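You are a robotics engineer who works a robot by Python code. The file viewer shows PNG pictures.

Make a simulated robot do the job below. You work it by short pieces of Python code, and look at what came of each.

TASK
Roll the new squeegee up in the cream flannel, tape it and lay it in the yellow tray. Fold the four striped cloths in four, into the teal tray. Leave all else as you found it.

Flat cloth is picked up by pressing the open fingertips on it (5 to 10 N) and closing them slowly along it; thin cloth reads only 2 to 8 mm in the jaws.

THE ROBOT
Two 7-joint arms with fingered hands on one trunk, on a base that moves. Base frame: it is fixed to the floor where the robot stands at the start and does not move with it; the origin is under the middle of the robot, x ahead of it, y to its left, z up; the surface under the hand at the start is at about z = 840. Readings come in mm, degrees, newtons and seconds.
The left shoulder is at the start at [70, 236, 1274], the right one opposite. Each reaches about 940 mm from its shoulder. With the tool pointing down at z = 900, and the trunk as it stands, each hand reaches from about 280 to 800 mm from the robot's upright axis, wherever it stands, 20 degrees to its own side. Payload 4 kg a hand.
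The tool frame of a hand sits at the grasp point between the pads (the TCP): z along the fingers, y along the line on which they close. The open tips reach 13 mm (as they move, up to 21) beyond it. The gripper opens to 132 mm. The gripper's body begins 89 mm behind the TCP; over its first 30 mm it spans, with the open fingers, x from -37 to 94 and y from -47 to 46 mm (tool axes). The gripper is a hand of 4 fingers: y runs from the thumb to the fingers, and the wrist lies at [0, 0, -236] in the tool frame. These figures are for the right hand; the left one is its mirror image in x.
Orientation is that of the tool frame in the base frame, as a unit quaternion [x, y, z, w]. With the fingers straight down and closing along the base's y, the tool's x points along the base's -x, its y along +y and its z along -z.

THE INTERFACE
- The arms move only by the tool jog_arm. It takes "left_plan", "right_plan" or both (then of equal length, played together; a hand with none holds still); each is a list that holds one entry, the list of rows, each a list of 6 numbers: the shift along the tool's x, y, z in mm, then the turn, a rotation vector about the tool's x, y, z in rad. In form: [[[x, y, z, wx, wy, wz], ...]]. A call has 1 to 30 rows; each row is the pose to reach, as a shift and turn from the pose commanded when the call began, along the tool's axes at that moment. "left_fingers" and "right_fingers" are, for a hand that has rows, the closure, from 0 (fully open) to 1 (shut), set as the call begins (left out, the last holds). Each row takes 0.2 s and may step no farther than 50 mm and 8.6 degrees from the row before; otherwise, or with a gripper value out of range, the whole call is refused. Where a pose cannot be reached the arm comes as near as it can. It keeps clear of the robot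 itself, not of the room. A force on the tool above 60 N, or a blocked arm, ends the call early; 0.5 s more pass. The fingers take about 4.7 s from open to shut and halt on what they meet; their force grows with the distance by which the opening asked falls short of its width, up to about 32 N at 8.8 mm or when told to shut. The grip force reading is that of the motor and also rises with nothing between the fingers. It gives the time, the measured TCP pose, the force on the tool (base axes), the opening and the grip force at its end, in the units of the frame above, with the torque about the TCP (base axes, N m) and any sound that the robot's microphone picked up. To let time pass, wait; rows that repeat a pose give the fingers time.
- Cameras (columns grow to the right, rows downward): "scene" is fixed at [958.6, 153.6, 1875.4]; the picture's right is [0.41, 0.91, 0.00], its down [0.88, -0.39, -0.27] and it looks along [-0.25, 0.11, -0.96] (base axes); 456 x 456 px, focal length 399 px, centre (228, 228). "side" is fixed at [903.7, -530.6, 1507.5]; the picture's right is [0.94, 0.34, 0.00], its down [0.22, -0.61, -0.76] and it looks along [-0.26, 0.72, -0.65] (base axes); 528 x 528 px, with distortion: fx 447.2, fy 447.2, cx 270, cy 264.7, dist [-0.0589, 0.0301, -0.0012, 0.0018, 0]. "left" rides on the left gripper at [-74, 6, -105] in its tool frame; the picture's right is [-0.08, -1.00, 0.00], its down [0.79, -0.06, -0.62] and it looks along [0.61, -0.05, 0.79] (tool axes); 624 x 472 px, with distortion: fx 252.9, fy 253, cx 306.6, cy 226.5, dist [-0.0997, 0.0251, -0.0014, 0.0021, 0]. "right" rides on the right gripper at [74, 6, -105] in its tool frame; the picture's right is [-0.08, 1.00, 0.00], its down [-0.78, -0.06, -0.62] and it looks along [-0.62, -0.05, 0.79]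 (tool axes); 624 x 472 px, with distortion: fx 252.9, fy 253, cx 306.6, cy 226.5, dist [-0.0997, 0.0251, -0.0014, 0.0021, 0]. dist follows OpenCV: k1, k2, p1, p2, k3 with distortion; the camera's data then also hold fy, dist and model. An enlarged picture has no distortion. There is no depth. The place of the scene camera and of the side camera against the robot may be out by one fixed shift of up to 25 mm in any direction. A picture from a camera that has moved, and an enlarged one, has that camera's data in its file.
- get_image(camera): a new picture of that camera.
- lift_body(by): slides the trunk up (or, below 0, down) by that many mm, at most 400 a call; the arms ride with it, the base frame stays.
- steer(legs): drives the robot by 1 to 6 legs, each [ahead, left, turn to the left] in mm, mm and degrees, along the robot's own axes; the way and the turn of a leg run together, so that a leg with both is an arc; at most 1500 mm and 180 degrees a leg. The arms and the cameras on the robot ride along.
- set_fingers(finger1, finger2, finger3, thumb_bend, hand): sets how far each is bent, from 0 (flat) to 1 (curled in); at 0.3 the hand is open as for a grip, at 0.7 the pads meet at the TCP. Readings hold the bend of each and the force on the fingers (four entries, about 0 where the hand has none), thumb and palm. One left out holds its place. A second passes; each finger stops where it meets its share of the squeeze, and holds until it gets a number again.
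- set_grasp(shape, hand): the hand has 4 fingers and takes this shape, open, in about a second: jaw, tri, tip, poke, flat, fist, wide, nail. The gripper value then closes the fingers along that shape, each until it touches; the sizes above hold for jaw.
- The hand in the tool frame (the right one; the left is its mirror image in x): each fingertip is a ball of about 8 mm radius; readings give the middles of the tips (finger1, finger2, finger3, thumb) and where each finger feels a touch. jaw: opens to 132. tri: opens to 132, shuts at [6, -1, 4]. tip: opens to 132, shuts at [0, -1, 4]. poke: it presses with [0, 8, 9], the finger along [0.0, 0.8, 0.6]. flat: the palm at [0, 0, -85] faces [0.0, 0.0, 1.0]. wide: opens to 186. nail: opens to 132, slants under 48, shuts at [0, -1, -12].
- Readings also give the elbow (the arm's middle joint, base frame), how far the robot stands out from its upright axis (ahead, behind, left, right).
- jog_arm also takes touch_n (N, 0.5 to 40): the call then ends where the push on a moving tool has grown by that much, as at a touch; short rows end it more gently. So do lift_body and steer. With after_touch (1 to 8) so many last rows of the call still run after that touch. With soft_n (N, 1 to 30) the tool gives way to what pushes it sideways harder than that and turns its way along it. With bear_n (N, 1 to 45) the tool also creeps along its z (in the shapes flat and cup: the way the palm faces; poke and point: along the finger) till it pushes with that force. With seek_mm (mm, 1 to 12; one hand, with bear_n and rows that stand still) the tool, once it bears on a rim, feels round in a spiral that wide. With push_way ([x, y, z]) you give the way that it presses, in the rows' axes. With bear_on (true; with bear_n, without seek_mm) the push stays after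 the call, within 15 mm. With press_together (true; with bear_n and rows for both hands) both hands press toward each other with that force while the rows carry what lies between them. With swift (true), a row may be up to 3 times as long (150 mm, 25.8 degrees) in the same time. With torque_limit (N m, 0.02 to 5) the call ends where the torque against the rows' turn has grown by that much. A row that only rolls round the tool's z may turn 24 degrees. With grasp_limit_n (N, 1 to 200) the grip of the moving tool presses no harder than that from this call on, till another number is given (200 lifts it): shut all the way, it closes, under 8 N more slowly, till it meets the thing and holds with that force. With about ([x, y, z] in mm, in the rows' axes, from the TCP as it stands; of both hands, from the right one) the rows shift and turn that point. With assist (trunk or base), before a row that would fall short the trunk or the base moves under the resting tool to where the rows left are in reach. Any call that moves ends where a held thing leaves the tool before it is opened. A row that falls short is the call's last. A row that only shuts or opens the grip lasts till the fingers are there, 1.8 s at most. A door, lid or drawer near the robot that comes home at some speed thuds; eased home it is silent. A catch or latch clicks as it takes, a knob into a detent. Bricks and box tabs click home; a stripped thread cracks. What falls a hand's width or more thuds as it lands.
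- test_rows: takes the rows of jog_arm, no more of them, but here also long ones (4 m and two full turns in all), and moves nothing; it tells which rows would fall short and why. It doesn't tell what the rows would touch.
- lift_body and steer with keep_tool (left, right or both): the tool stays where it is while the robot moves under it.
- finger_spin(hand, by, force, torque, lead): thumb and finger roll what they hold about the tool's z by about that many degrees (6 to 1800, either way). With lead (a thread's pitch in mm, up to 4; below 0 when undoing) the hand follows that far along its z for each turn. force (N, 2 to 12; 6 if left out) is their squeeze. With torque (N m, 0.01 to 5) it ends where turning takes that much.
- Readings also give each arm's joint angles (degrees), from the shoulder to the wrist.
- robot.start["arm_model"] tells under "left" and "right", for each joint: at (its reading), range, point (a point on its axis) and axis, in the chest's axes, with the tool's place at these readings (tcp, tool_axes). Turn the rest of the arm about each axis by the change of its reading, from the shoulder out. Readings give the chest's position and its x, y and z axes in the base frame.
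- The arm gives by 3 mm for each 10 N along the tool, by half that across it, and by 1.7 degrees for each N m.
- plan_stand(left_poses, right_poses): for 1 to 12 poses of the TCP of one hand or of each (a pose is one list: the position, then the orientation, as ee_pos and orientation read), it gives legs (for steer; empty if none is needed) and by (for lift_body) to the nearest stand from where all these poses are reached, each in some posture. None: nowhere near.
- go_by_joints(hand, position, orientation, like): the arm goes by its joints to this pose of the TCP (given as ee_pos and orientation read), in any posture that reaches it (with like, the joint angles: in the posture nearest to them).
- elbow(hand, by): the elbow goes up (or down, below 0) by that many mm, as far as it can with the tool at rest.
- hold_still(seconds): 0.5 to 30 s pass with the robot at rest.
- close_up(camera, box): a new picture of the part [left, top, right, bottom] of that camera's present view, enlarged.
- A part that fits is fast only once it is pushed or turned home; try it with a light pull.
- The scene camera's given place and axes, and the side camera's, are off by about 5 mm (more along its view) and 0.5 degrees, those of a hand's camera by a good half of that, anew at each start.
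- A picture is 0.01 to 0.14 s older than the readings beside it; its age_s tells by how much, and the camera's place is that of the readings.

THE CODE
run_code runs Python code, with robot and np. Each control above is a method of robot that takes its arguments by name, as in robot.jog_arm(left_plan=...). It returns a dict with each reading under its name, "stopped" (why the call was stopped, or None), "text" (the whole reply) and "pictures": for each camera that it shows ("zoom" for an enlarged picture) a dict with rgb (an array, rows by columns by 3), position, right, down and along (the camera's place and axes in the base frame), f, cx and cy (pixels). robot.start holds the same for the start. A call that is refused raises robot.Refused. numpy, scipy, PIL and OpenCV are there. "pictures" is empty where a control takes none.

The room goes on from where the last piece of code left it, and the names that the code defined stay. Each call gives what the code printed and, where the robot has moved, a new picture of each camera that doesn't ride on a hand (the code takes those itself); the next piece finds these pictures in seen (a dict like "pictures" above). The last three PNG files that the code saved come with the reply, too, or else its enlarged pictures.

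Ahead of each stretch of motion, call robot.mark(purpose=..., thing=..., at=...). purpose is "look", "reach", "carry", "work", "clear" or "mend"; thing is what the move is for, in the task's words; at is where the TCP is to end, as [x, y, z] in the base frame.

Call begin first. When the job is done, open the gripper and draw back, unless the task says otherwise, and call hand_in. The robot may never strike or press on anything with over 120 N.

Request:
begin()

```text
The code runs in /workdir/runs/start0.
time: 0.0
left_ee_pos: [566.6, 352.9, 978.5]
left_orientation: [-0.003, 1.0, -0.002, 0.003]
left_contact_force: [0.0, 0.0, 0.0]
left_moment: [0.0, 0.0, 0.0]
left_gripper_width: 131.9
left_finger_force: 0.1
left_shape: jaw
left_bend: [0.3, 0.3, 0.3, 0.3]
left_finger forces: [0.0, 0.0, 0.0, 0.1, 0.1, 0.0]
left_fingertips: [[-23.5, 74.0, 5.1], [0.5, 73.7, 5.5], [23.0, 73.8, 4.5], [0.7, -75.7, 4.2]]
left_joint angles: [114.0, 47.5, -124.3, 90.9, -73.1, 15.5, -138.8]
left_elbow: [309.0, 474.0, 1361.0]
right_ee_pos: [545.6, -124.2, 1013.8]
right_orientation: [0.003, 1.0, -0.004, -0.001]
right_contact_force: [0.0, 0.0, 0.0]
right_moment: [0.0, 0.0, 0.0]
right_gripper_width: 131.9
right_finger_force: 0.1
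right_shape: jaw
right_bend: [0.3, 0.3, 0.3, 0.3]
right_finger forces: [0.1, 0.0, 0.0, 0.0, 0.0, 0.1]
right_fingertips: [[22.8, 74.3, 5.1], [0.0, 74.0, 4.7], [-22.8, 74.6, 4.9], [-0.3, -74.9, 4.1]]
right_joint angles: [116.0, 23.0, -118.1, 97.7, -70.0, 21.0, 72.8]
right_elbow: [374.2, -345.9, 1405.0]
trunk travel left (down, up): [-753.0, 187.0]
robot x, y, heading: [0.5, 1.7, -0.2]
stands out: [660.0, 290.0, 560.0, 420.0]
chest position: [5.1, 1.1, 1273.6]
chest axes: [[1.0, 0.0, -0.004], [0.0, 1.0, -0.0009], [0.004, 0.0009, 1.0]]
at 0 s; pictures: scene, side
```

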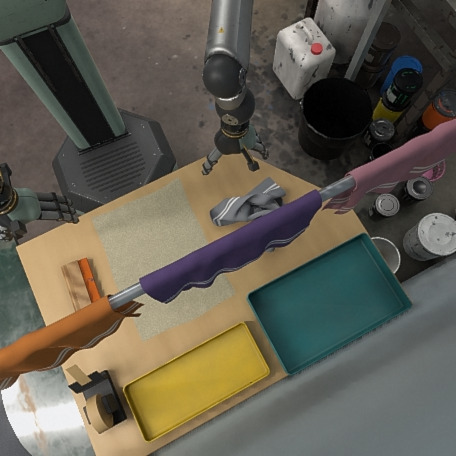

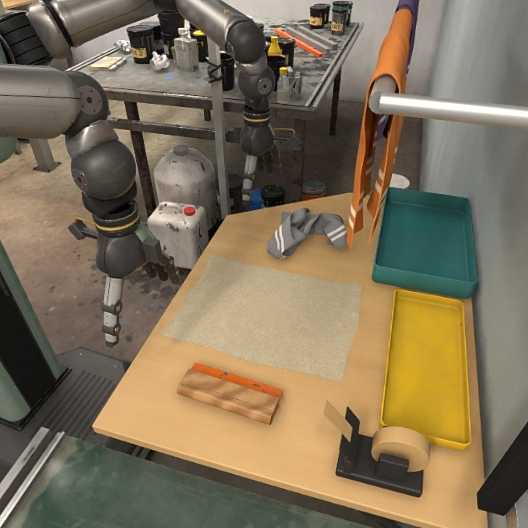

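```python
from PIL import Image
import cv2, json
def save(p,name,scale=1):
    im=Image.fromarray(np.asarray(p['rgb']).astype(np.uint8))
    if scale!=1: im=im.resize((int(im.width*scale),int(im.height*scale)),Image.LANCZOS)
    im.save(name)
print(robot.start.keys())
print(json.dumps(robot.start['arm_model'],default=str))
for k,v in robot.start['pictures'].items():
    print(k,{a:b for a,b in v.items() if a!='rgb'})
L=robot.get_image(camera='left'); R=robot.get_image(camera='right')
print(L['text'])
save(L['pictures']['left'],'l.png',1.6); save(R['pictures']['right'],'r.png',1.6)
z=robot.close_up(camera='scene',box=[0,0,456,456]); save(z['pictures']['zoom'],'z.png')
print({a:b for a,b in z['pictures']['zoom'].items() if a!='rgb'}, z['pictures']['zoom']['rgb'].shape)
```

```text
dict_keys(['stopped', 'text', 'time', 'left_ee_pos', 'left_orientation', 'left_contact_force', 'left_moment', 'left_gripper_width', 'left_finger_force', 'left_shape', 'left_bend', 'left_finger forces', 'left_fingertips', 'left_joint angles', 'left_elbow', 'right_ee_pos', 'right_orientation', 'right_contact_force', 'right_moment', 'right_gripper_width', 'right_finger_force', 'right_shape', 'right_bend', 'right_finger forces', 'right_fingertips', 'right_joint angles', 'right_elbow', 'trunk travel left (down, up)', 'robot x, y, heading', 'stands out', 'chest position', 'chest axes', 'pictures', 'arm_model'])
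{"left": {"at": [113.98, 47.55, -124.28, 90.92, -73.05, 15.48, -138.77], "range": [[-66.0, 170.0], [-23.0, 147.0], [-147.0, 147.0], [2.0, 144.0], [-84.0, 84.0], [-115.0, 115.0], [-172.0, 172.0]], "point": [[64.9, 161.2, 0.7], [64.9, 234.4, 0.7], [129.0, 311.3, 29.7], [303.4, 473.1, 88.8], [540.8, 336.5, 22.1], [555.6, 352.1, -53.3], [556.3, 351.9, -108.3]], "axis": [[0.0, -1.0, -0.0009], [-0.4101, -0.0008, 0.912], [-0.6156, -0.7376, -0.2774], [-0.0402, 0.381, -0.9237], [-0.6281, -0.7286, -0.2732], [-0.755, 0.6556, -0.0123], [-0.0136, 0.0032, 0.9999]], "slides": [false, false, false, false, false, false, false], "tcp": [558.8, 351.4, -289.7], "tool_axes": [[-0.9999, -0.0046, -0.0136], [-0.0046, 1.0, -0.0032], [0.0136, -0.0032, -0.9999]]}, "right": {"at": [115.95, 22.99, -118.09, 97.68, -70.04, 20.98, 72.76], "range": [[-66.0, 170.0], [-23.0, 147.0], [-147.0, 147.0], [2.0, 144.0], [-84.0, 84.0], [-115.0, 115.0], [-172.0, 172.0]], "point": [[64.9, -163.3, 0.4], [64.9, -236.6, 0.3], [151.0, -277.3, 42.6], [368.1, -346.9, 132.9], [508.5, -115.4, 54.2], [535.8, -124.4, -18.8], [536.2, -124.8, -73.8]], "axis": [[0.0, -1.0, -0.0009], [0.4412, 0.0008, -0.8974], [0.8261, -0.3909, 0.4059], [-0.2242, 0.4327, 0.8732], [0.8878, -0.2788, 0.3661], [0.3012, 0.9536, -0.0044], [0.007, -0.0068, -1.0]], "slides": [false, false, false, false, false, false, false], "tcp": [537.5, -126.0, -255.1], "tool_axes": [[-1.0, 0.005, -0.007], [0.0051, 1.0, -0.0068], [0.007, -0.0068, -1.0]]}}
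scene {'position': array([ 958.6,  153.6, 1875.4]), 'right': array([0.4101, 0.912 , 0.    ]), 'down': array([ 0.8775, -0.3946, -0.2727]), 'along': array([-0.2487,  0.1118, -0.9621]), 'f': 399.0, 'cx': 228.0, 'cy': 228.0, 'age_s': 0.111}
right {'position': array([ 471.9, -117.3, 1119.7]), 'right': array([ 0.0814,  0.9967, -0.0096]), 'down': array([ 0.7857, -0.0583,  0.6158]), 'along': array([ 0.6132, -0.0576, -0.7878]), 'f': 252.9, 'cx': 306.6, 'cy': 226.5, 'fy': 253.0, 'dist': array([-0.0997,  0.0251, -0.0014,  0.0021,  0.    ]), 'model': 'radial', 'age_s': 0.125}
left {'position': array([ 639.9,  359.9, 1083.5]), 'right': array([ 0.0826, -0.9965,  0.0062]), 'down': array([-0.7874, -0.0615,  0.6134]), 'along': array([-0.6109, -0.0557, -0.7898]), 'f': 252.9, 'cx': 306.6, 'cy': 226.5, 'fy': 253.0, 'dist': array([-0.0997,  0.0251, -0.0014,  0.0021,  0.    ]), 'model': 'radial', 'age_s': 0.109}
side {'position': array([ 903.7, -530.6, 1507.5]), 'right': array([0.9407, 0.3391, 0.    ]), 'down': array([ 0.219 , -0.6076, -0.7634]), 'along': array([-0.2589,  0.7182, -0.6459]), 'f': 447.2, 'cx': 270.0, 'cy': 264.7, 'fy': 447.2, 'dist': array([-0.0589,  0.0301, -0.0012,  0.0018,  0.    ]), 'model': 'radial', 'age_s': 0.135}
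taken
{'position': array([ 958.6,  153.6, 1875.4]), 'right': array([0.4101, 0.912 , 0.    ]), 'down': array([ 0.8775, -0.3946, -0.2727]), 'along': array([-0.2487,  0.1118, -0.9621]), 'f': 399.0, 'cx': 228.0, 'cy': 228.0, 'age_s': 0.111} (456, 456, 3)
at 0 s; pictures: l.png, r.png, z.png
```

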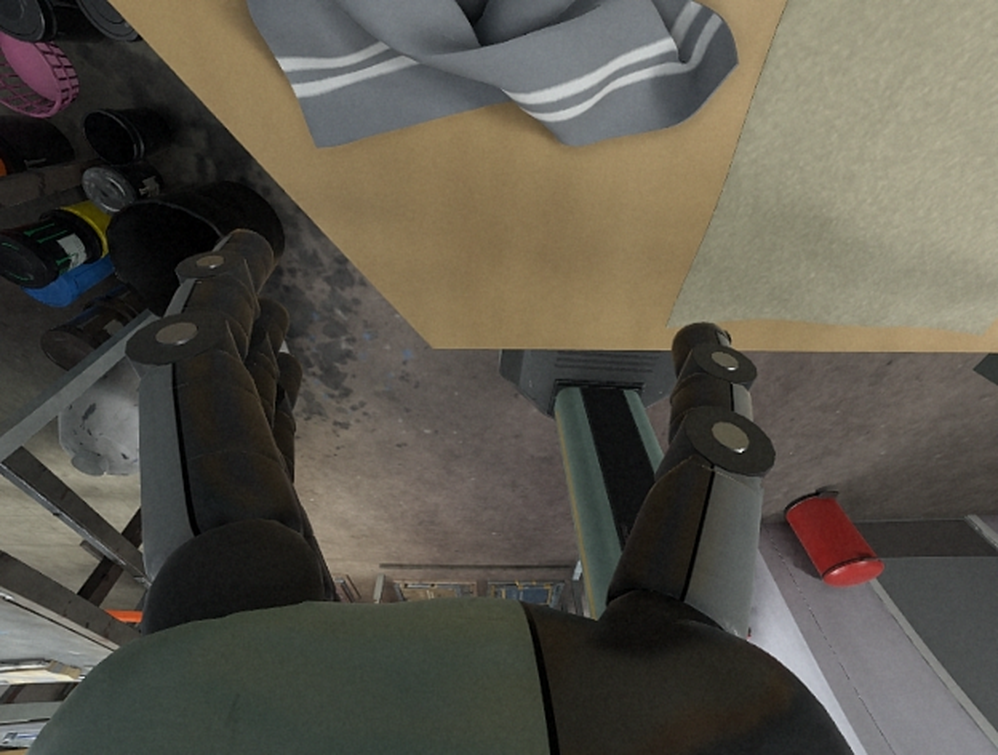

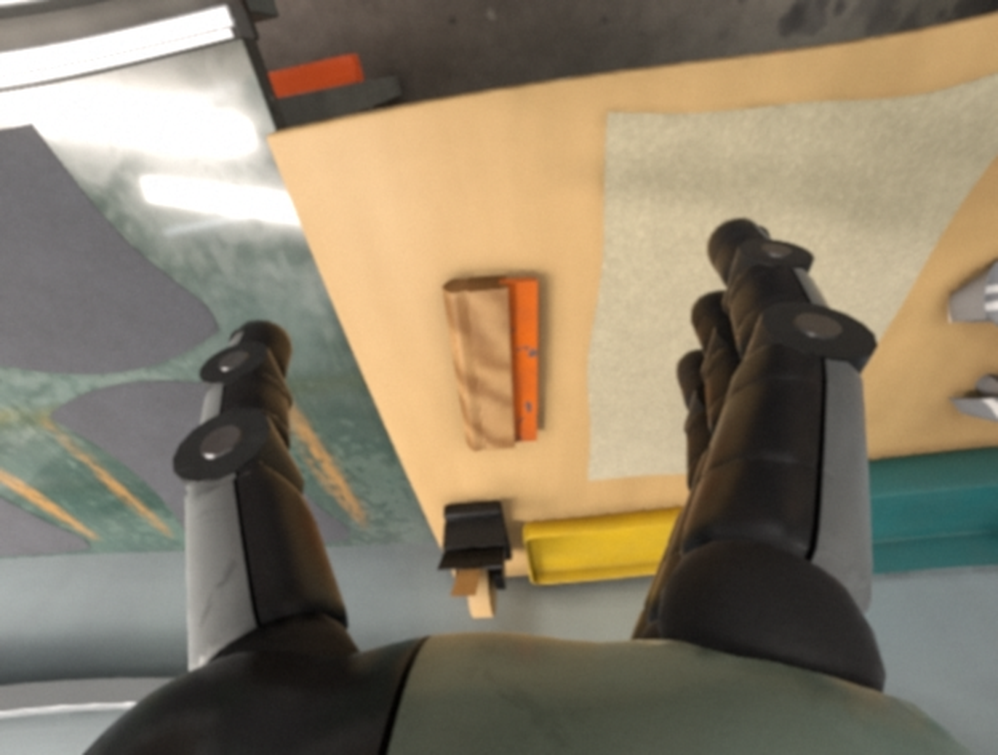

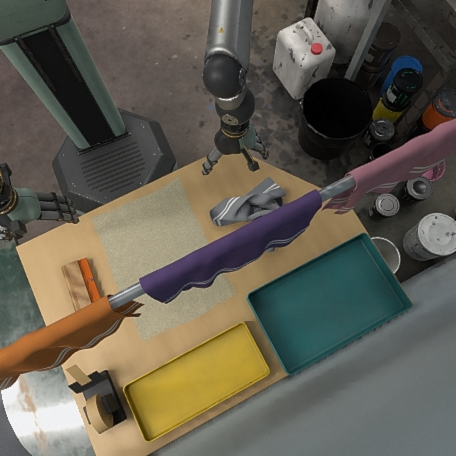

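```python
def zoom(cam,box,name=None,scale=2):
    z=robot.close_up(camera=cam,box=list(box))['pictures']['zoom']
    if name: save(z,name,scale)
    return z
z1=zoom('side',[290,380,450,520],'a.png')
z2=zoom('side',[160,320,320,450],'b.png')
z3=zoom('side',[300,0,528,260],'c.png')
for z in (z1,z2,z3): print({a:b for a,b in z.items() if a!='rgb'}, z['rgb'].shape)
```

```text
{'position': array([ 903.7, -530.6, 1507.5]), 'right': array([0.9407, 0.3391, 0.    ]), 'down': array([ 0.219 , -0.6076, -0.7634]), 'along': array([-0.2589,  0.7182, -0.6459]), 'f': 1443.2, 'cx': -64.7, 'cy': -344.7, 'age_s': 0.135} (528, 528, 3)
{'position': array([ 903.7, -530.6, 1507.5]), 'right': array([0.9407, 0.3391, 0.    ]), 'down': array([ 0.219 , -0.6076, -0.7634]), 'along': array([-0.2589,  0.7182, -0.6459]), 'f': 1456.2, 'cx': 363.8, 'cy': -132.4, 'age_s': 0.135} (528, 528, 3)
{'position': array([ 903.7, -530.6, 1507.5]), 'right': array([0.9407, 0.3391, 0.    ]), 'down': array([ 0.219 , -0.6076, -0.7634]), 'along': array([-0.2589,  0.7182, -0.6459]), 'f': 887.9, 'cx': -27.5, 'cy': 537.1, 'age_s': 0.135} (528, 528, 3)
at 0 s; pictures: a.png, b.png, c.png
```

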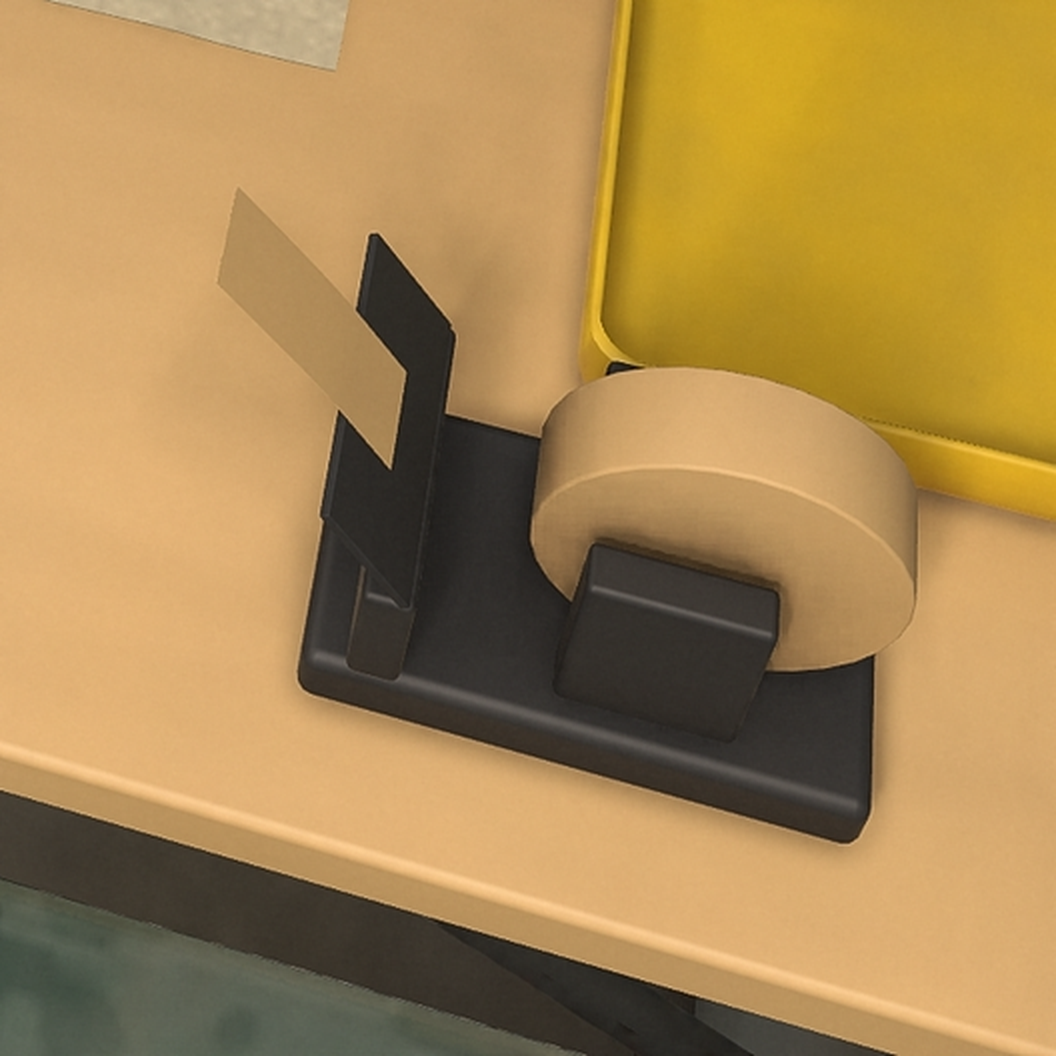

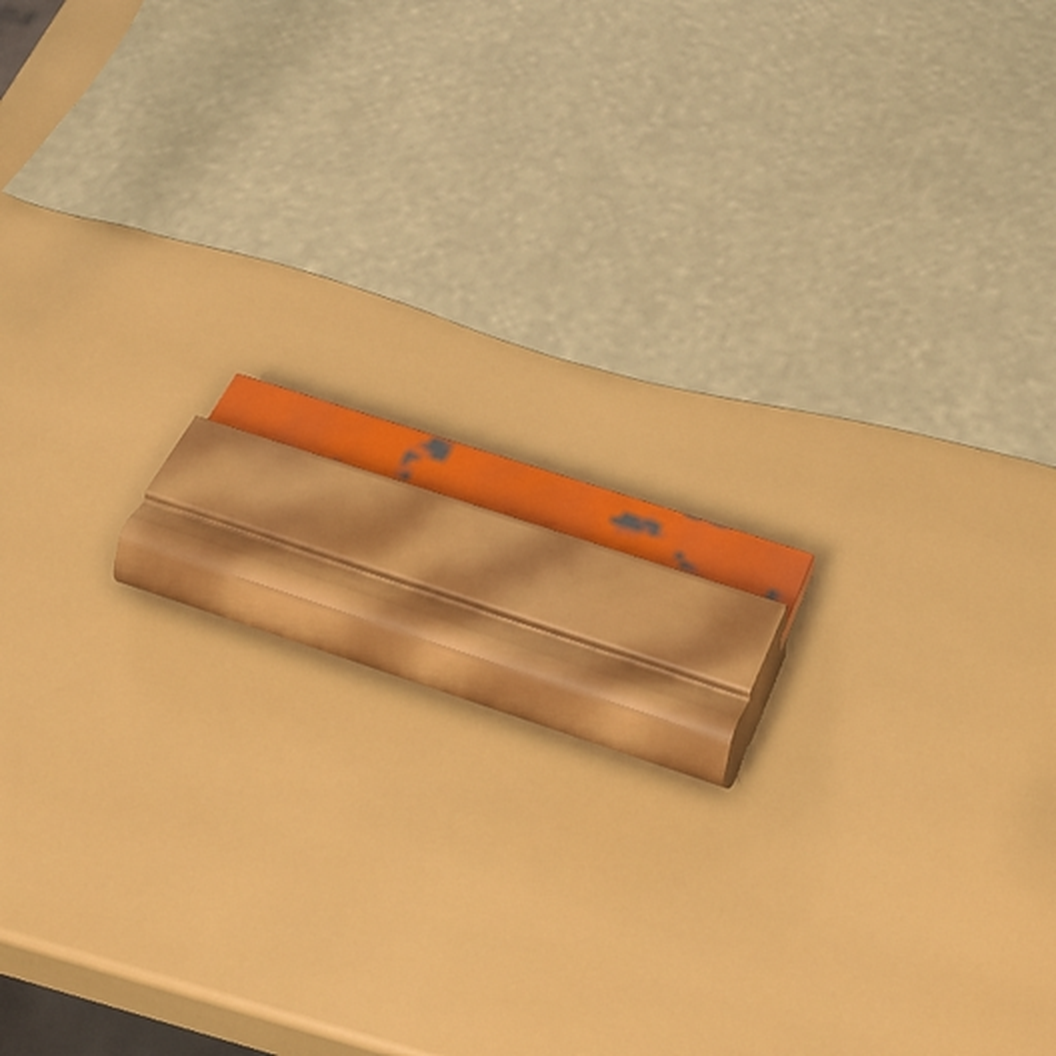

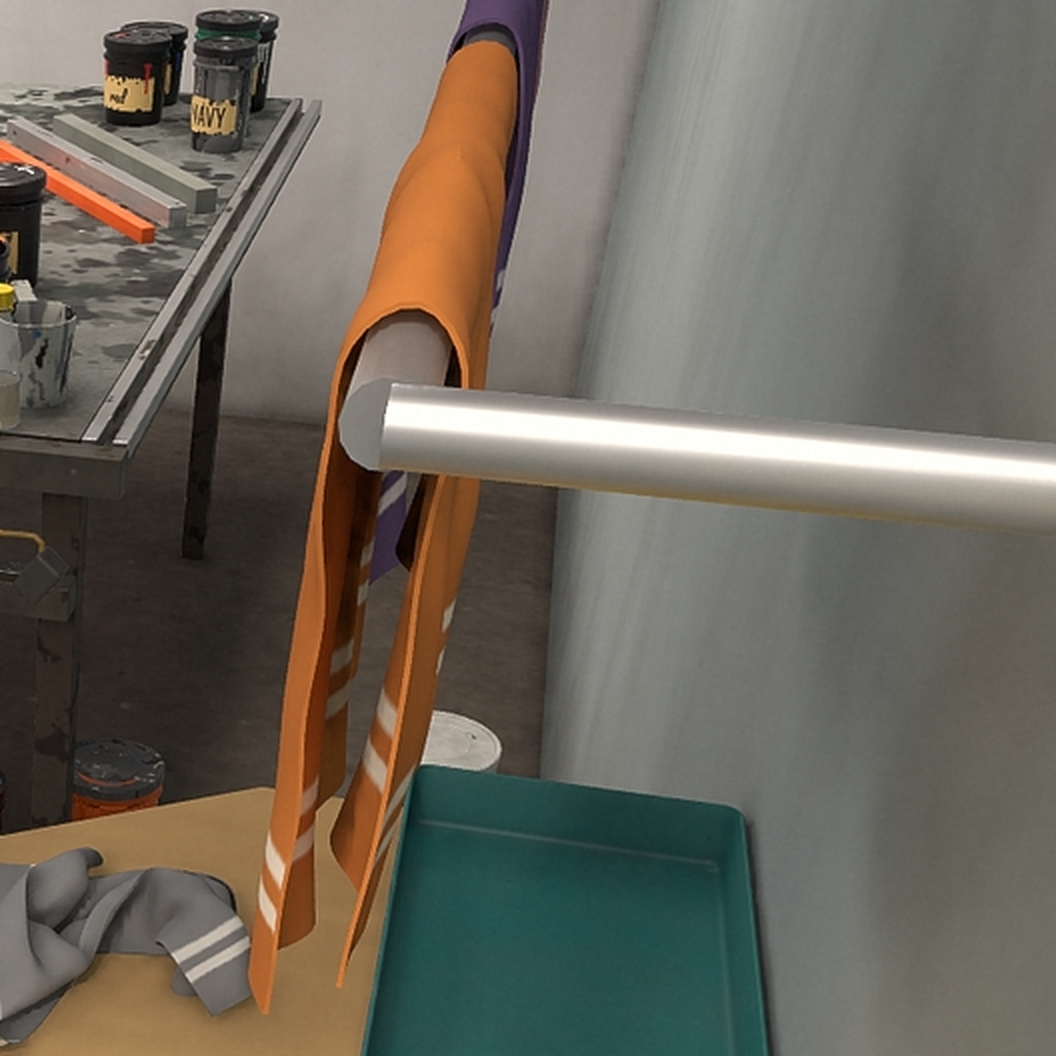

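```python
from scipy.spatial.transform import Rotation as Rot, Slerp
from PIL import ImageDraw
def proj(p,P):
    P=np.asarray(P,float); d=P-p['position']
    zc=d@p['along']; x=(d@p['right'])/zc; y=(d@p['down'])/zc
    if 'dist' in p and p['dist'] is not None:
        k1,k2,p1,p2,k3=p['dist']; r2=x*x+y*y; g=1+k1*r2+k2*r2*r2+k3*r2**3
        x,y=x*g+2*p1*x*y+p2*(r2+2*x*x), y*g+p1*(r2+2*y*y)+2*p2*x*y
    u=p['f']*x+p['cx']; v=p.get('fy',p['f'])*y+p['cy']
    u=np.where(zc>0,u,-1e4); v=np.where(zc>0,v,-1e4)
    return np.stack([u,v],-1)
def ray(p,u,v):
    x=(u-p['cx'])/p['f']; y=(v-p['cy'])/p.get('fy',p['f'])
    if 'dist' in p and p['dist'] is not None:
        k1,k2,p1,p2,k3=p['dist']; x0,y0=x,y
        for i in range(30):
            r2=x*x+y*y; g=1+k1*r2+k2*r2*r2+k3*r2**3
            x=(x0-(2*p1*x*y+p2*(r2+2*x*x)))/g; y=(y0-(p1*(r2+2*y*y)+2*p2*x*y))/g
    d=p['along']+x*p['right']+y*p['down']; return np.array(p['position'],float),d/np.linalg.norm(d)
def onz(p,u,v,z=840):
    o,d=ray(p,u,v); return o+d*(z-o[2])/d[2]
def onplane(p,u,v,ax,val):
    o,d=ray(p,u,v); return o+d*(val-o[ax])/d[ax]
def tri(*obs):
    A=np.zeros((3,3));b=np.zeros(3);rs=[]
    for p,u,v in obs:
        o,d=ray(p,u,v); M=np.eye(3)-np.outer(d,d); A+=M;b+=M@o; rs.append((o,M))
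    X=np.linalg.solve(A,b); return X.round(1),[round(float(np.linalg.norm(M@(X-o))),1) for o,M in rs]
def ortho(p,z=840,xr=(420,1180),yr=(-380,760),s=1.0,grid=50):
    # picture: up = +x, left = +y
    xs=np.arange(xr[1],xr[0],-1/s); ys=np.arange(yr[1],yr[0],-1/s)
    X,Y=np.meshgrid(xs,ys,indexing='ij'); P=np.stack([X,Y,np.full_like(X,z)],-1)
    uv=proj(p,P).astype(np.float32)-0.5*0
    im=cv2.remap(np.asarray(p['rgb']).astype(np.uint8),uv[...,0],uv[...,1],cv2.INTER_CUBIC)
    im=Image.fromarray(im); 
    if grid:
        d=ImageDraw.Draw(im,'RGBA')
        for x in range(int(np.ceil(xr[0]/grid)*grid),int(xr[1]),grid):
            r=(xr[1]-x)*s; d.line([(0,r),(im.width,r)],fill=(0,255,255,70)); d.text((2,r-10),str(x),fill=(255,255,0,255))
        for y in range(int(np.ceil(yr[0]/grid)*grid),int(yr[1]),grid):
            c=(yr[1]-y)*s; d.line([(c,0),(c,im.height)],fill=(0,255,255,70)); d.text((c+2,2),str(y),fill=(255,255,0,255))
    return im
S0=robot.start['pictures']
ortho(S0['scene']).save('a.png'); ortho(S0['side']).save('b.png'); ortho(S0['right']).save('c.png')
```

```text
at 0 s; pictures: a.png, b.png, c.png
```

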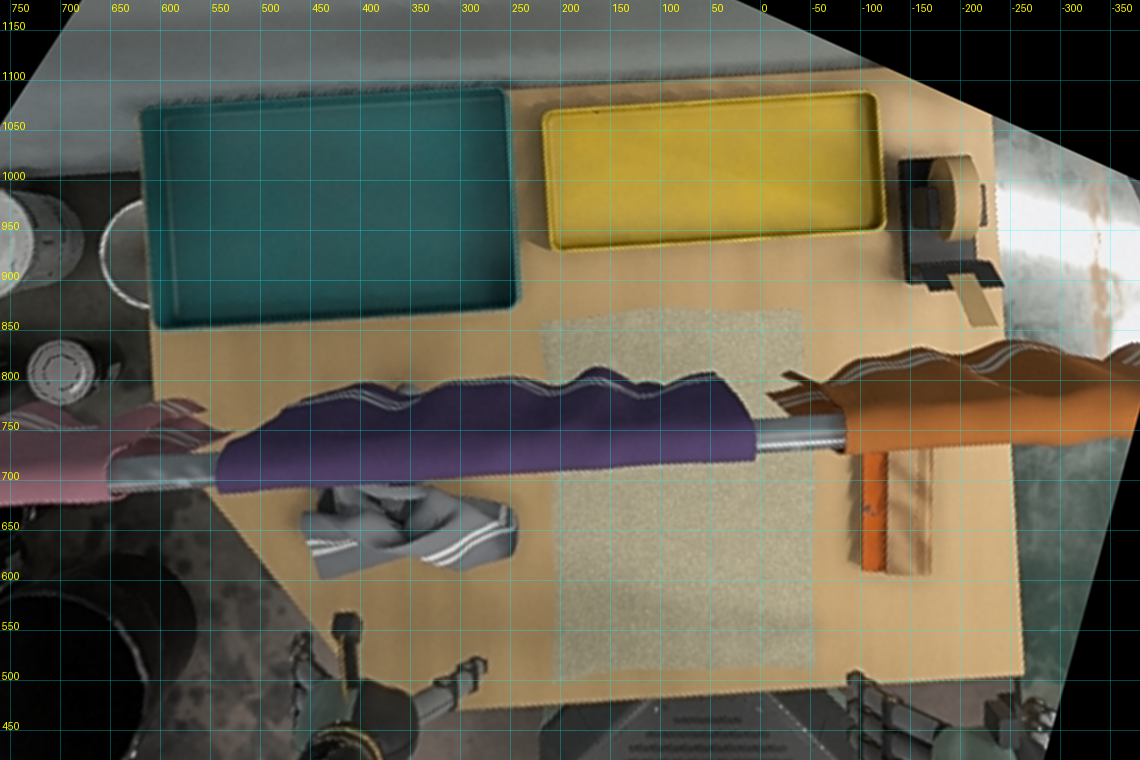

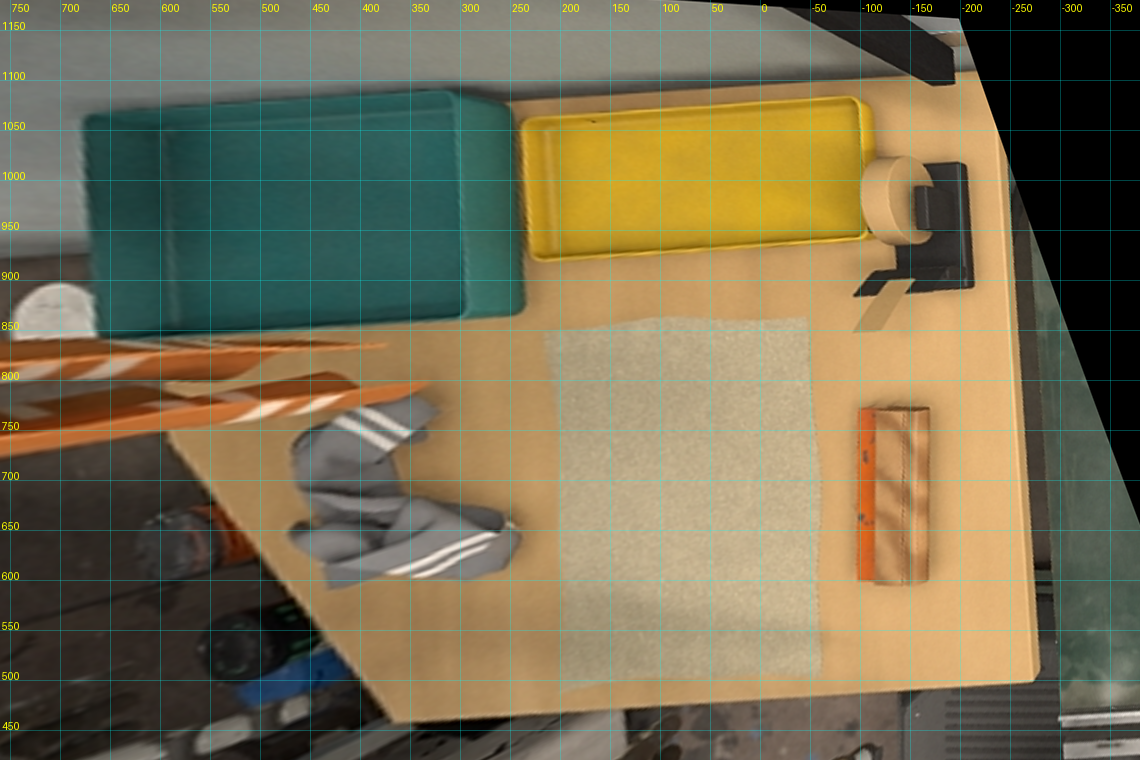

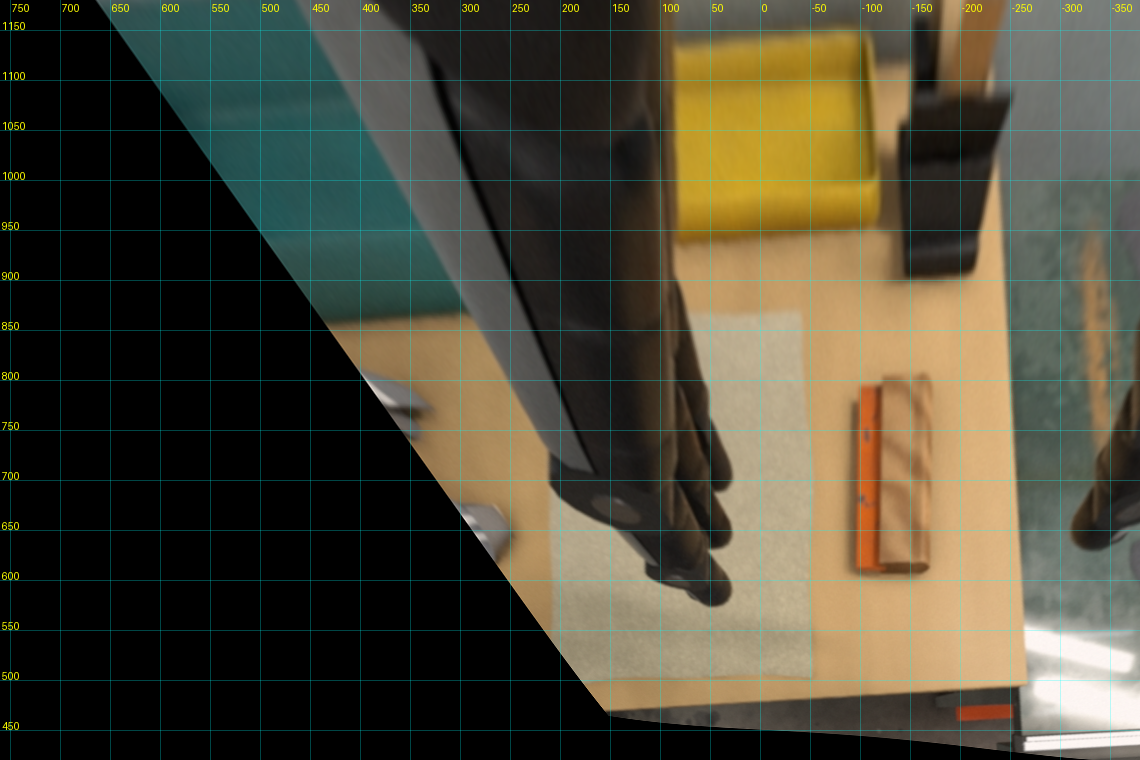

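```python
za=zoom('scene',[0,250,170,420],'a.png')
zb=zoom('scene',[130,150,340,360],'b.png')
zc=zoom('scene',[296,90,456,250],'c.png')
for z in (za,zb,zc): print({a:b for a,b in z.items() if a in('f','cx','cy')}, z['rgb'].shape)
```

```text
{'f': 1070.3, 'cx': 611.6, 'cy': -59.0} (456, 456, 3)
{'f': 866.5, 'cx': 212.8, 'cy': 169.4} (456, 456, 3)
{'f': 1137.2, 'cx': -193.8, 'cy': 393.3} (456, 456, 3)
at 0 s; pictures: a.png, b.png, c.png
```

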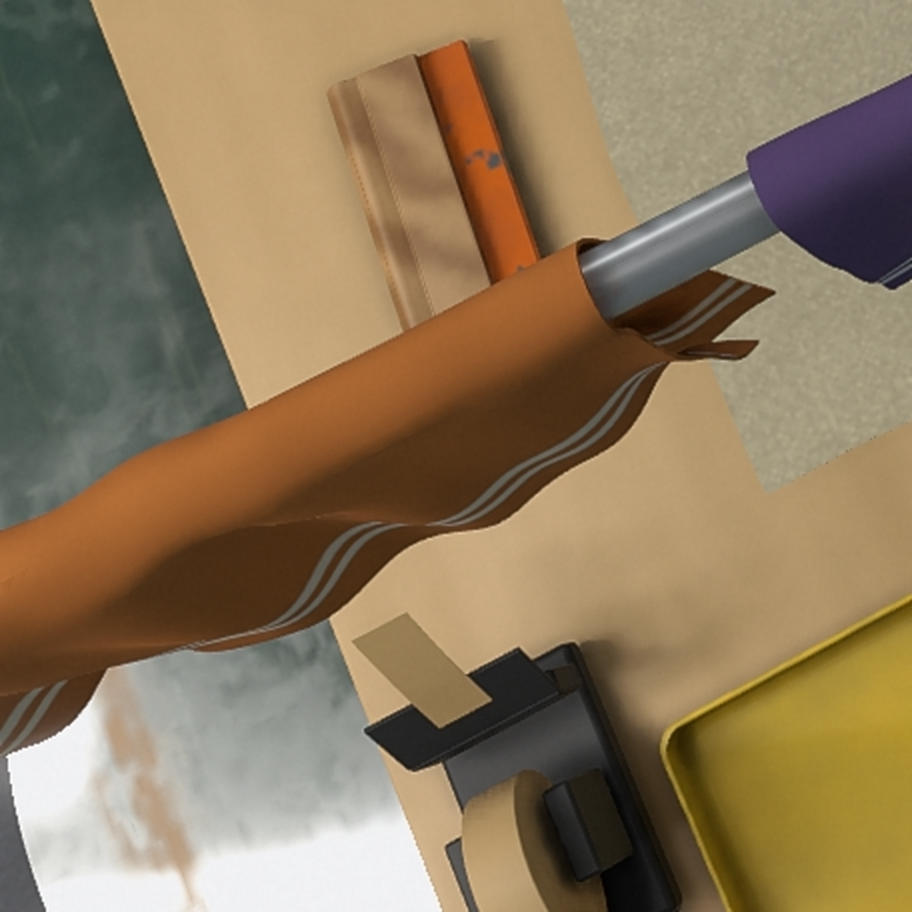

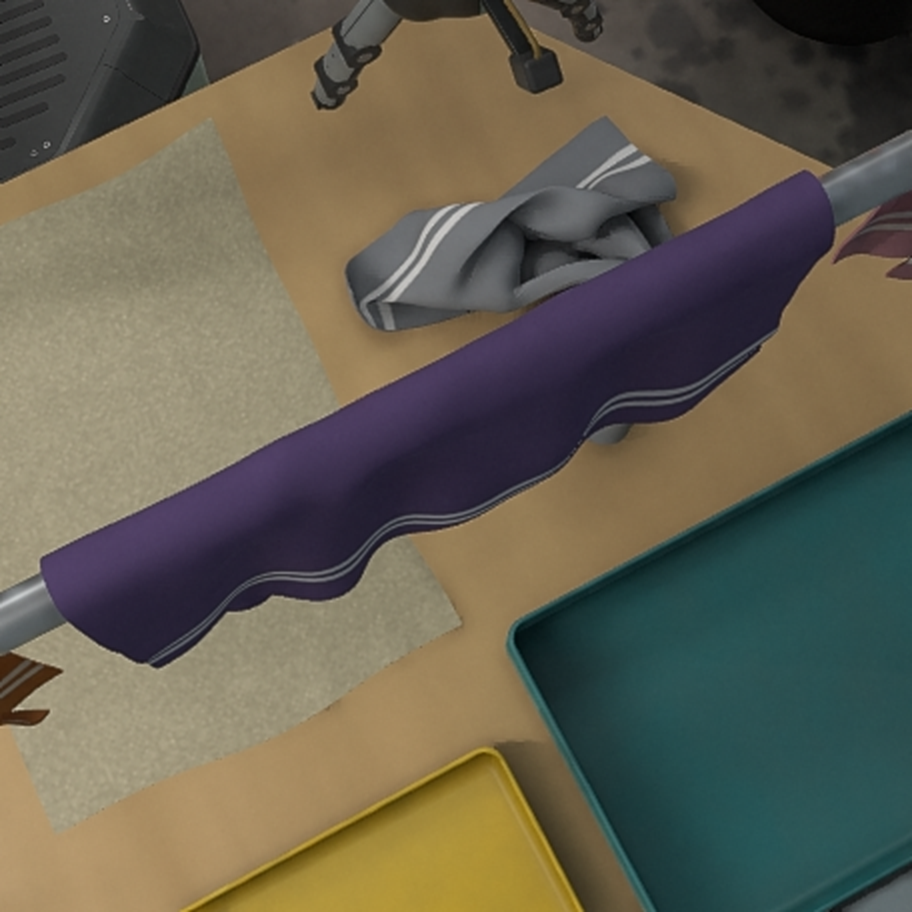

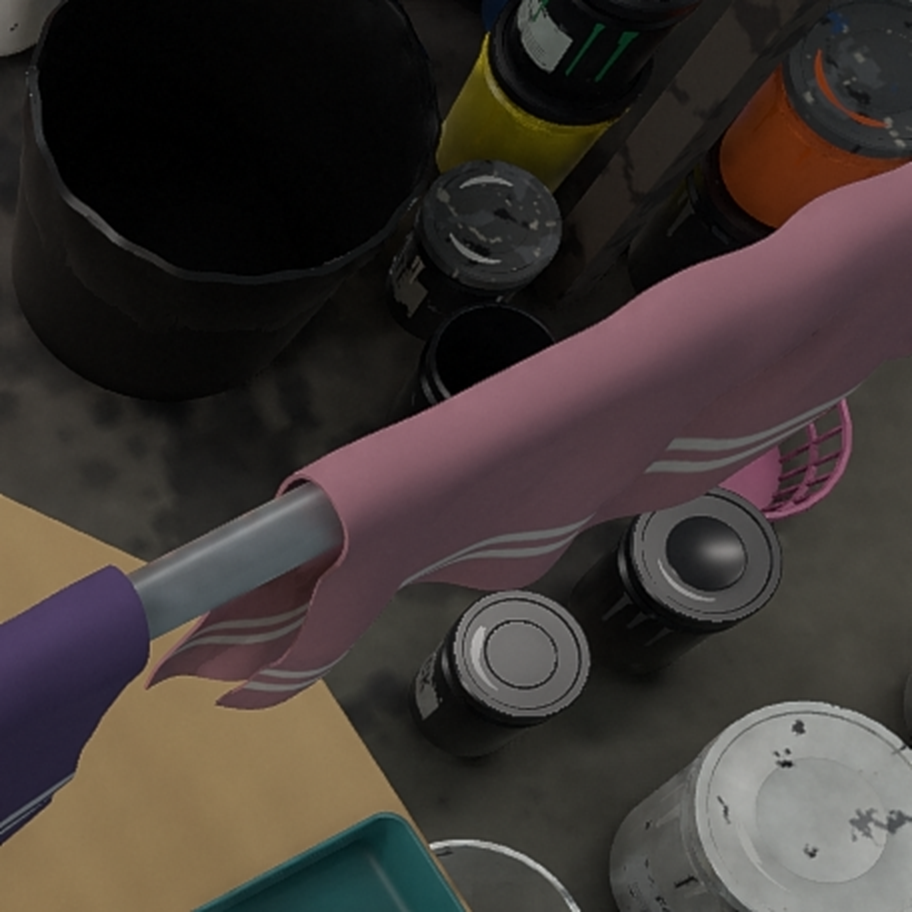

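```python
h=lambda z,u,v:(z,u/2,v/2)
print('tape tip +y',tri(h(za,408,613),h(z1,238,187)))
print('tape tip -y',tri(h(za,353,641),h(z1,218,283)))
print('tape root +y',tri(h(za,492,701),h(z1,406,372)))
print('tape root -y',tri(h(za,441,728),h(z1,391,469)))
print('plate top +y',tri(h(za,519,648),h(z1,374,234)))
print('plate top -y',tri(h(za,365,729),h(z1,322,517)))
print('plate bot +y',tri(h(za,560,693),h(z1,453,329)))
print('plate bot -y',tri(h(za,413,771),h(z1,408,606)))
print('sq blade near',tri(h(za,464,40),h(z2,238,375)))
print('sq wood near',tri(h(za,416,55),h(z2,198,417)))
print('sq wood near2',tri(h(za,355,78),h(z2,146,495)))
print('flannel far right',tri(h(za,767,492),h(z1,336,70)))
print('orange +y end top',tri(h(za,585,262),h(z3,487,42)))
print('purple -y end top',tri(h(za,752,170),h(z3,487,24)))
zd=zoom('side',[350,0,450,100],'a.png')
ze=zoom('side',[250,180,370,280],'b.png')
zf=zoom('side',[420,380,528,528],'c.png')
```

```text
tape tip +y (array([ 862.5, -168.9,  956.6]), [4.4, 4.4])
tape tip -y (array([ 864. , -192.7,  956.4]), [4.1, 4.1])
tape root +y (array([ 905.7, -166.4,  901.8]), [4.5, 4.5])
tape root -y (array([ 907.1, -189.9,  901.1]), [4.3, 4.3])
plate top +y (array([ 891.5, -144.2,  917.1]), [4.2, 4.2])
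plate top -y (array([ 895.4, -213.8,  916.1]), [4.1, 4.1])
plate bot +y (array([ 913.8, -143.2,  887.4]), [4.6, 4.6])
plate bot -y (array([ 917.6, -211.4,  886.6]), [4.7, 4.7])
sq blade near (array([ 607.7, -100.3,  843.4]), [4.7, 4.7])
sq wood near (array([ 607.8, -122.1,  851.7]), [4.8, 4.8])
sq wood near2 (array([ 608.1, -151.4,  855.6]), [4.5, 4.5])
flannel far right (array([868.2, -42. , 832.2]), [4.1, 4.1])
orange +y end top (array([ 857. ,   46.9, 1407.7]), [2.0, 2.0])
purple -y end top (array([ 852.7,   86.6, 1405.5]), [1.9, 1.9])
at 0 s; pictures: a.png, b.png, c.png
```

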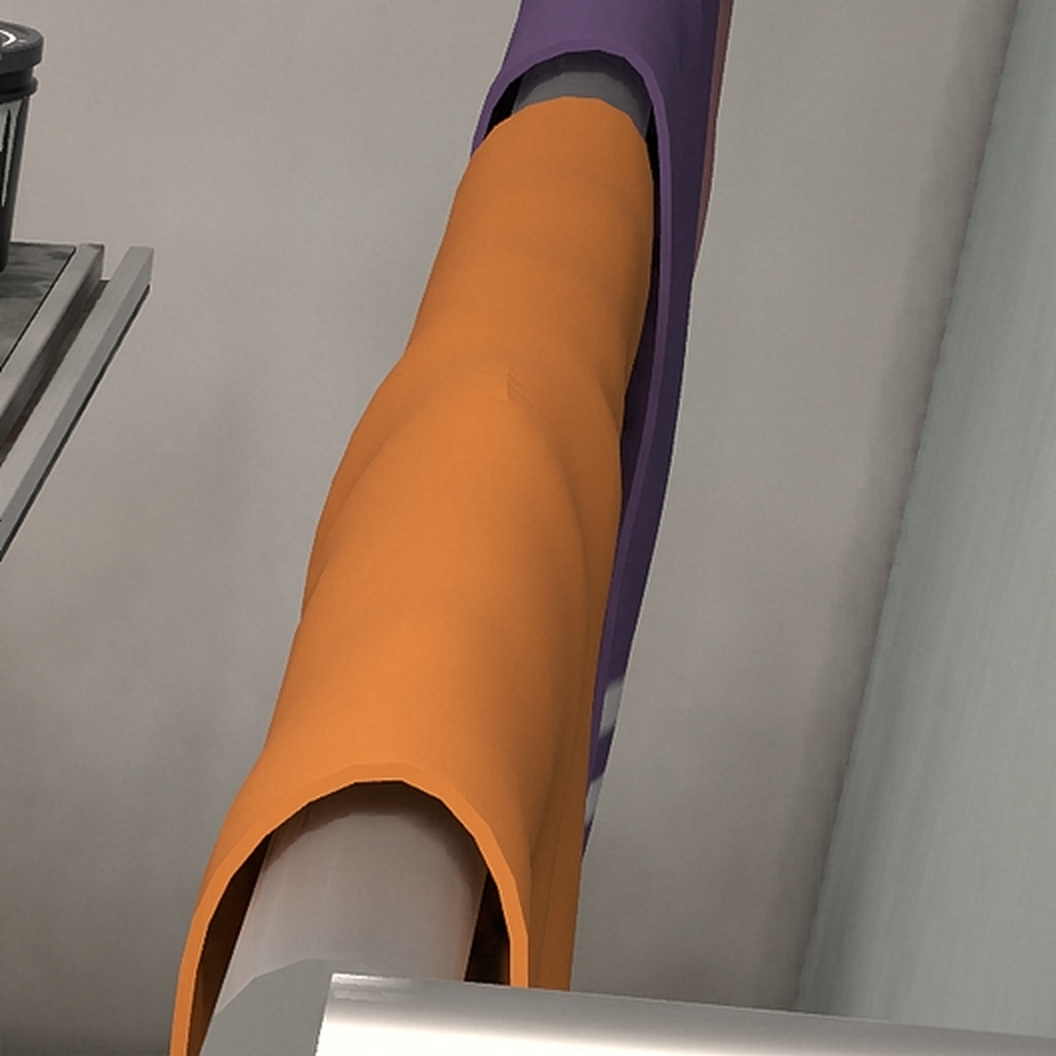

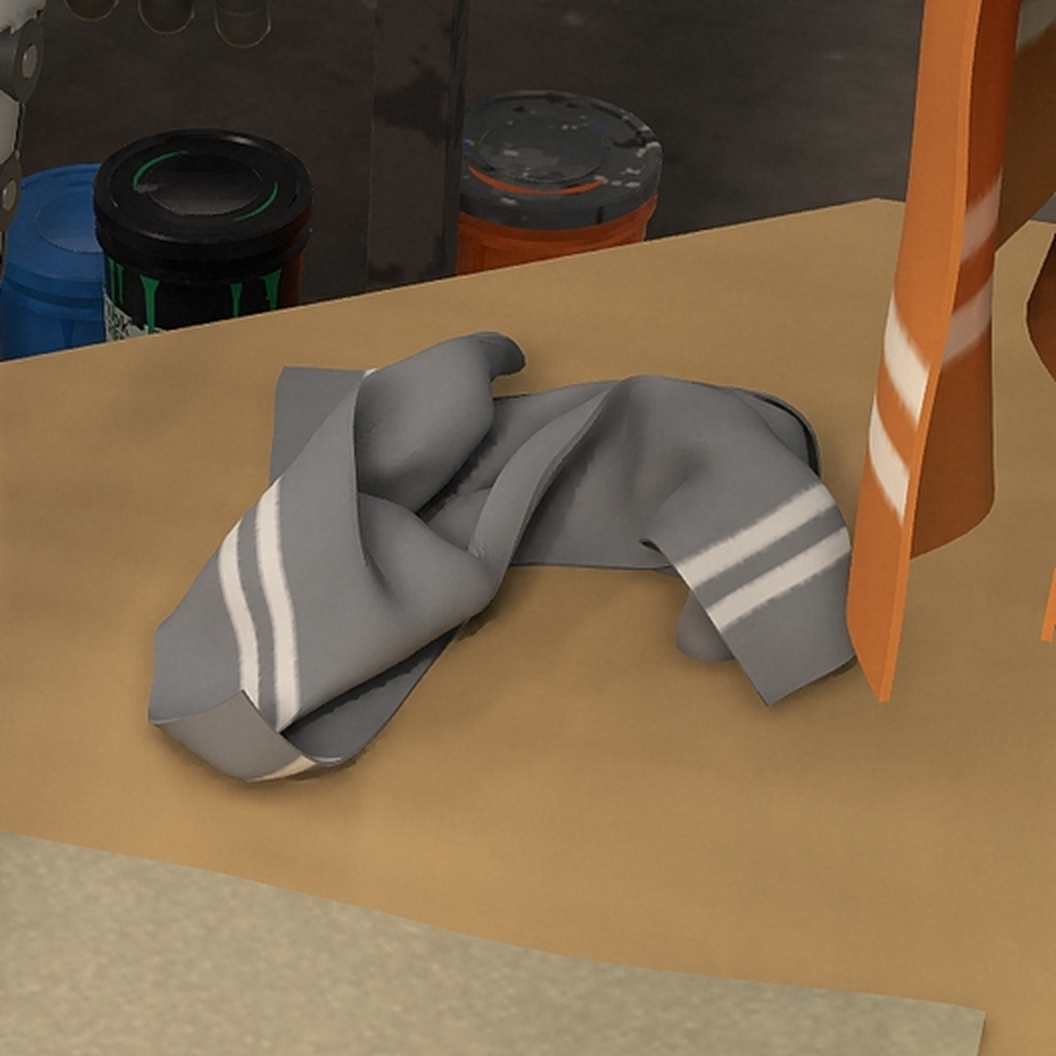

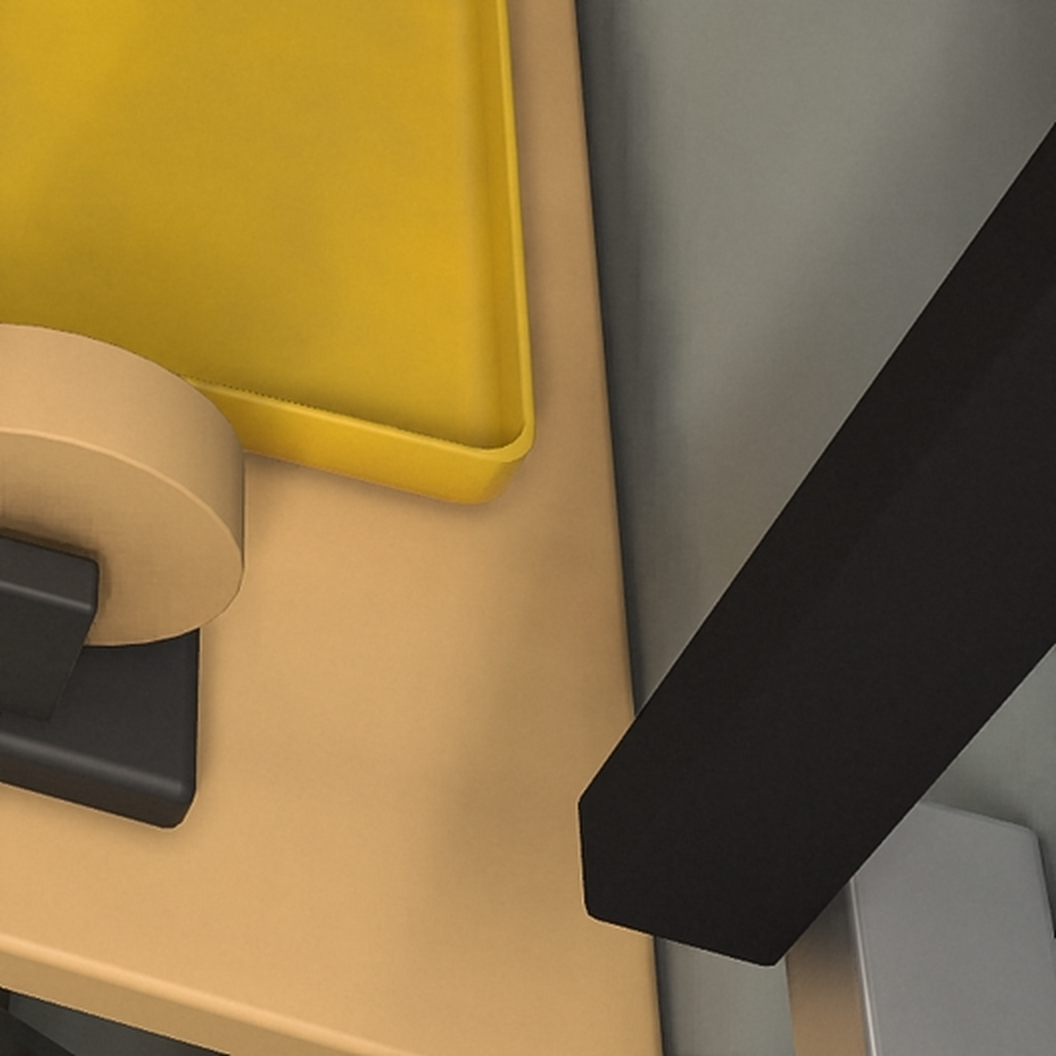

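```python
import time
r1=zoom('right',[150,30,450,330],'a.png')
r2=zoom('right',[250,280,400,400],'b.png')
l1=zoom('left',[150,0,470,260],'c.png')
for z in (r1,r2,l1): print({a:b for a,b in z.items() if a in('f','cx','cy')}, z['rgb'].shape)
```

```text
{'f': 368.4, 'cx': 324.5, 'cy': 311.2} (471, 624, 3)
{'f': 914.2, 'cx': 242.3, 'cy': -194.3} (471, 624, 3)
{'f': 419.9, 'cx': 307.9, 'cy': 412.7} (471, 624, 3)
at 0 s; pictures: a.png, b.png, c.png
```

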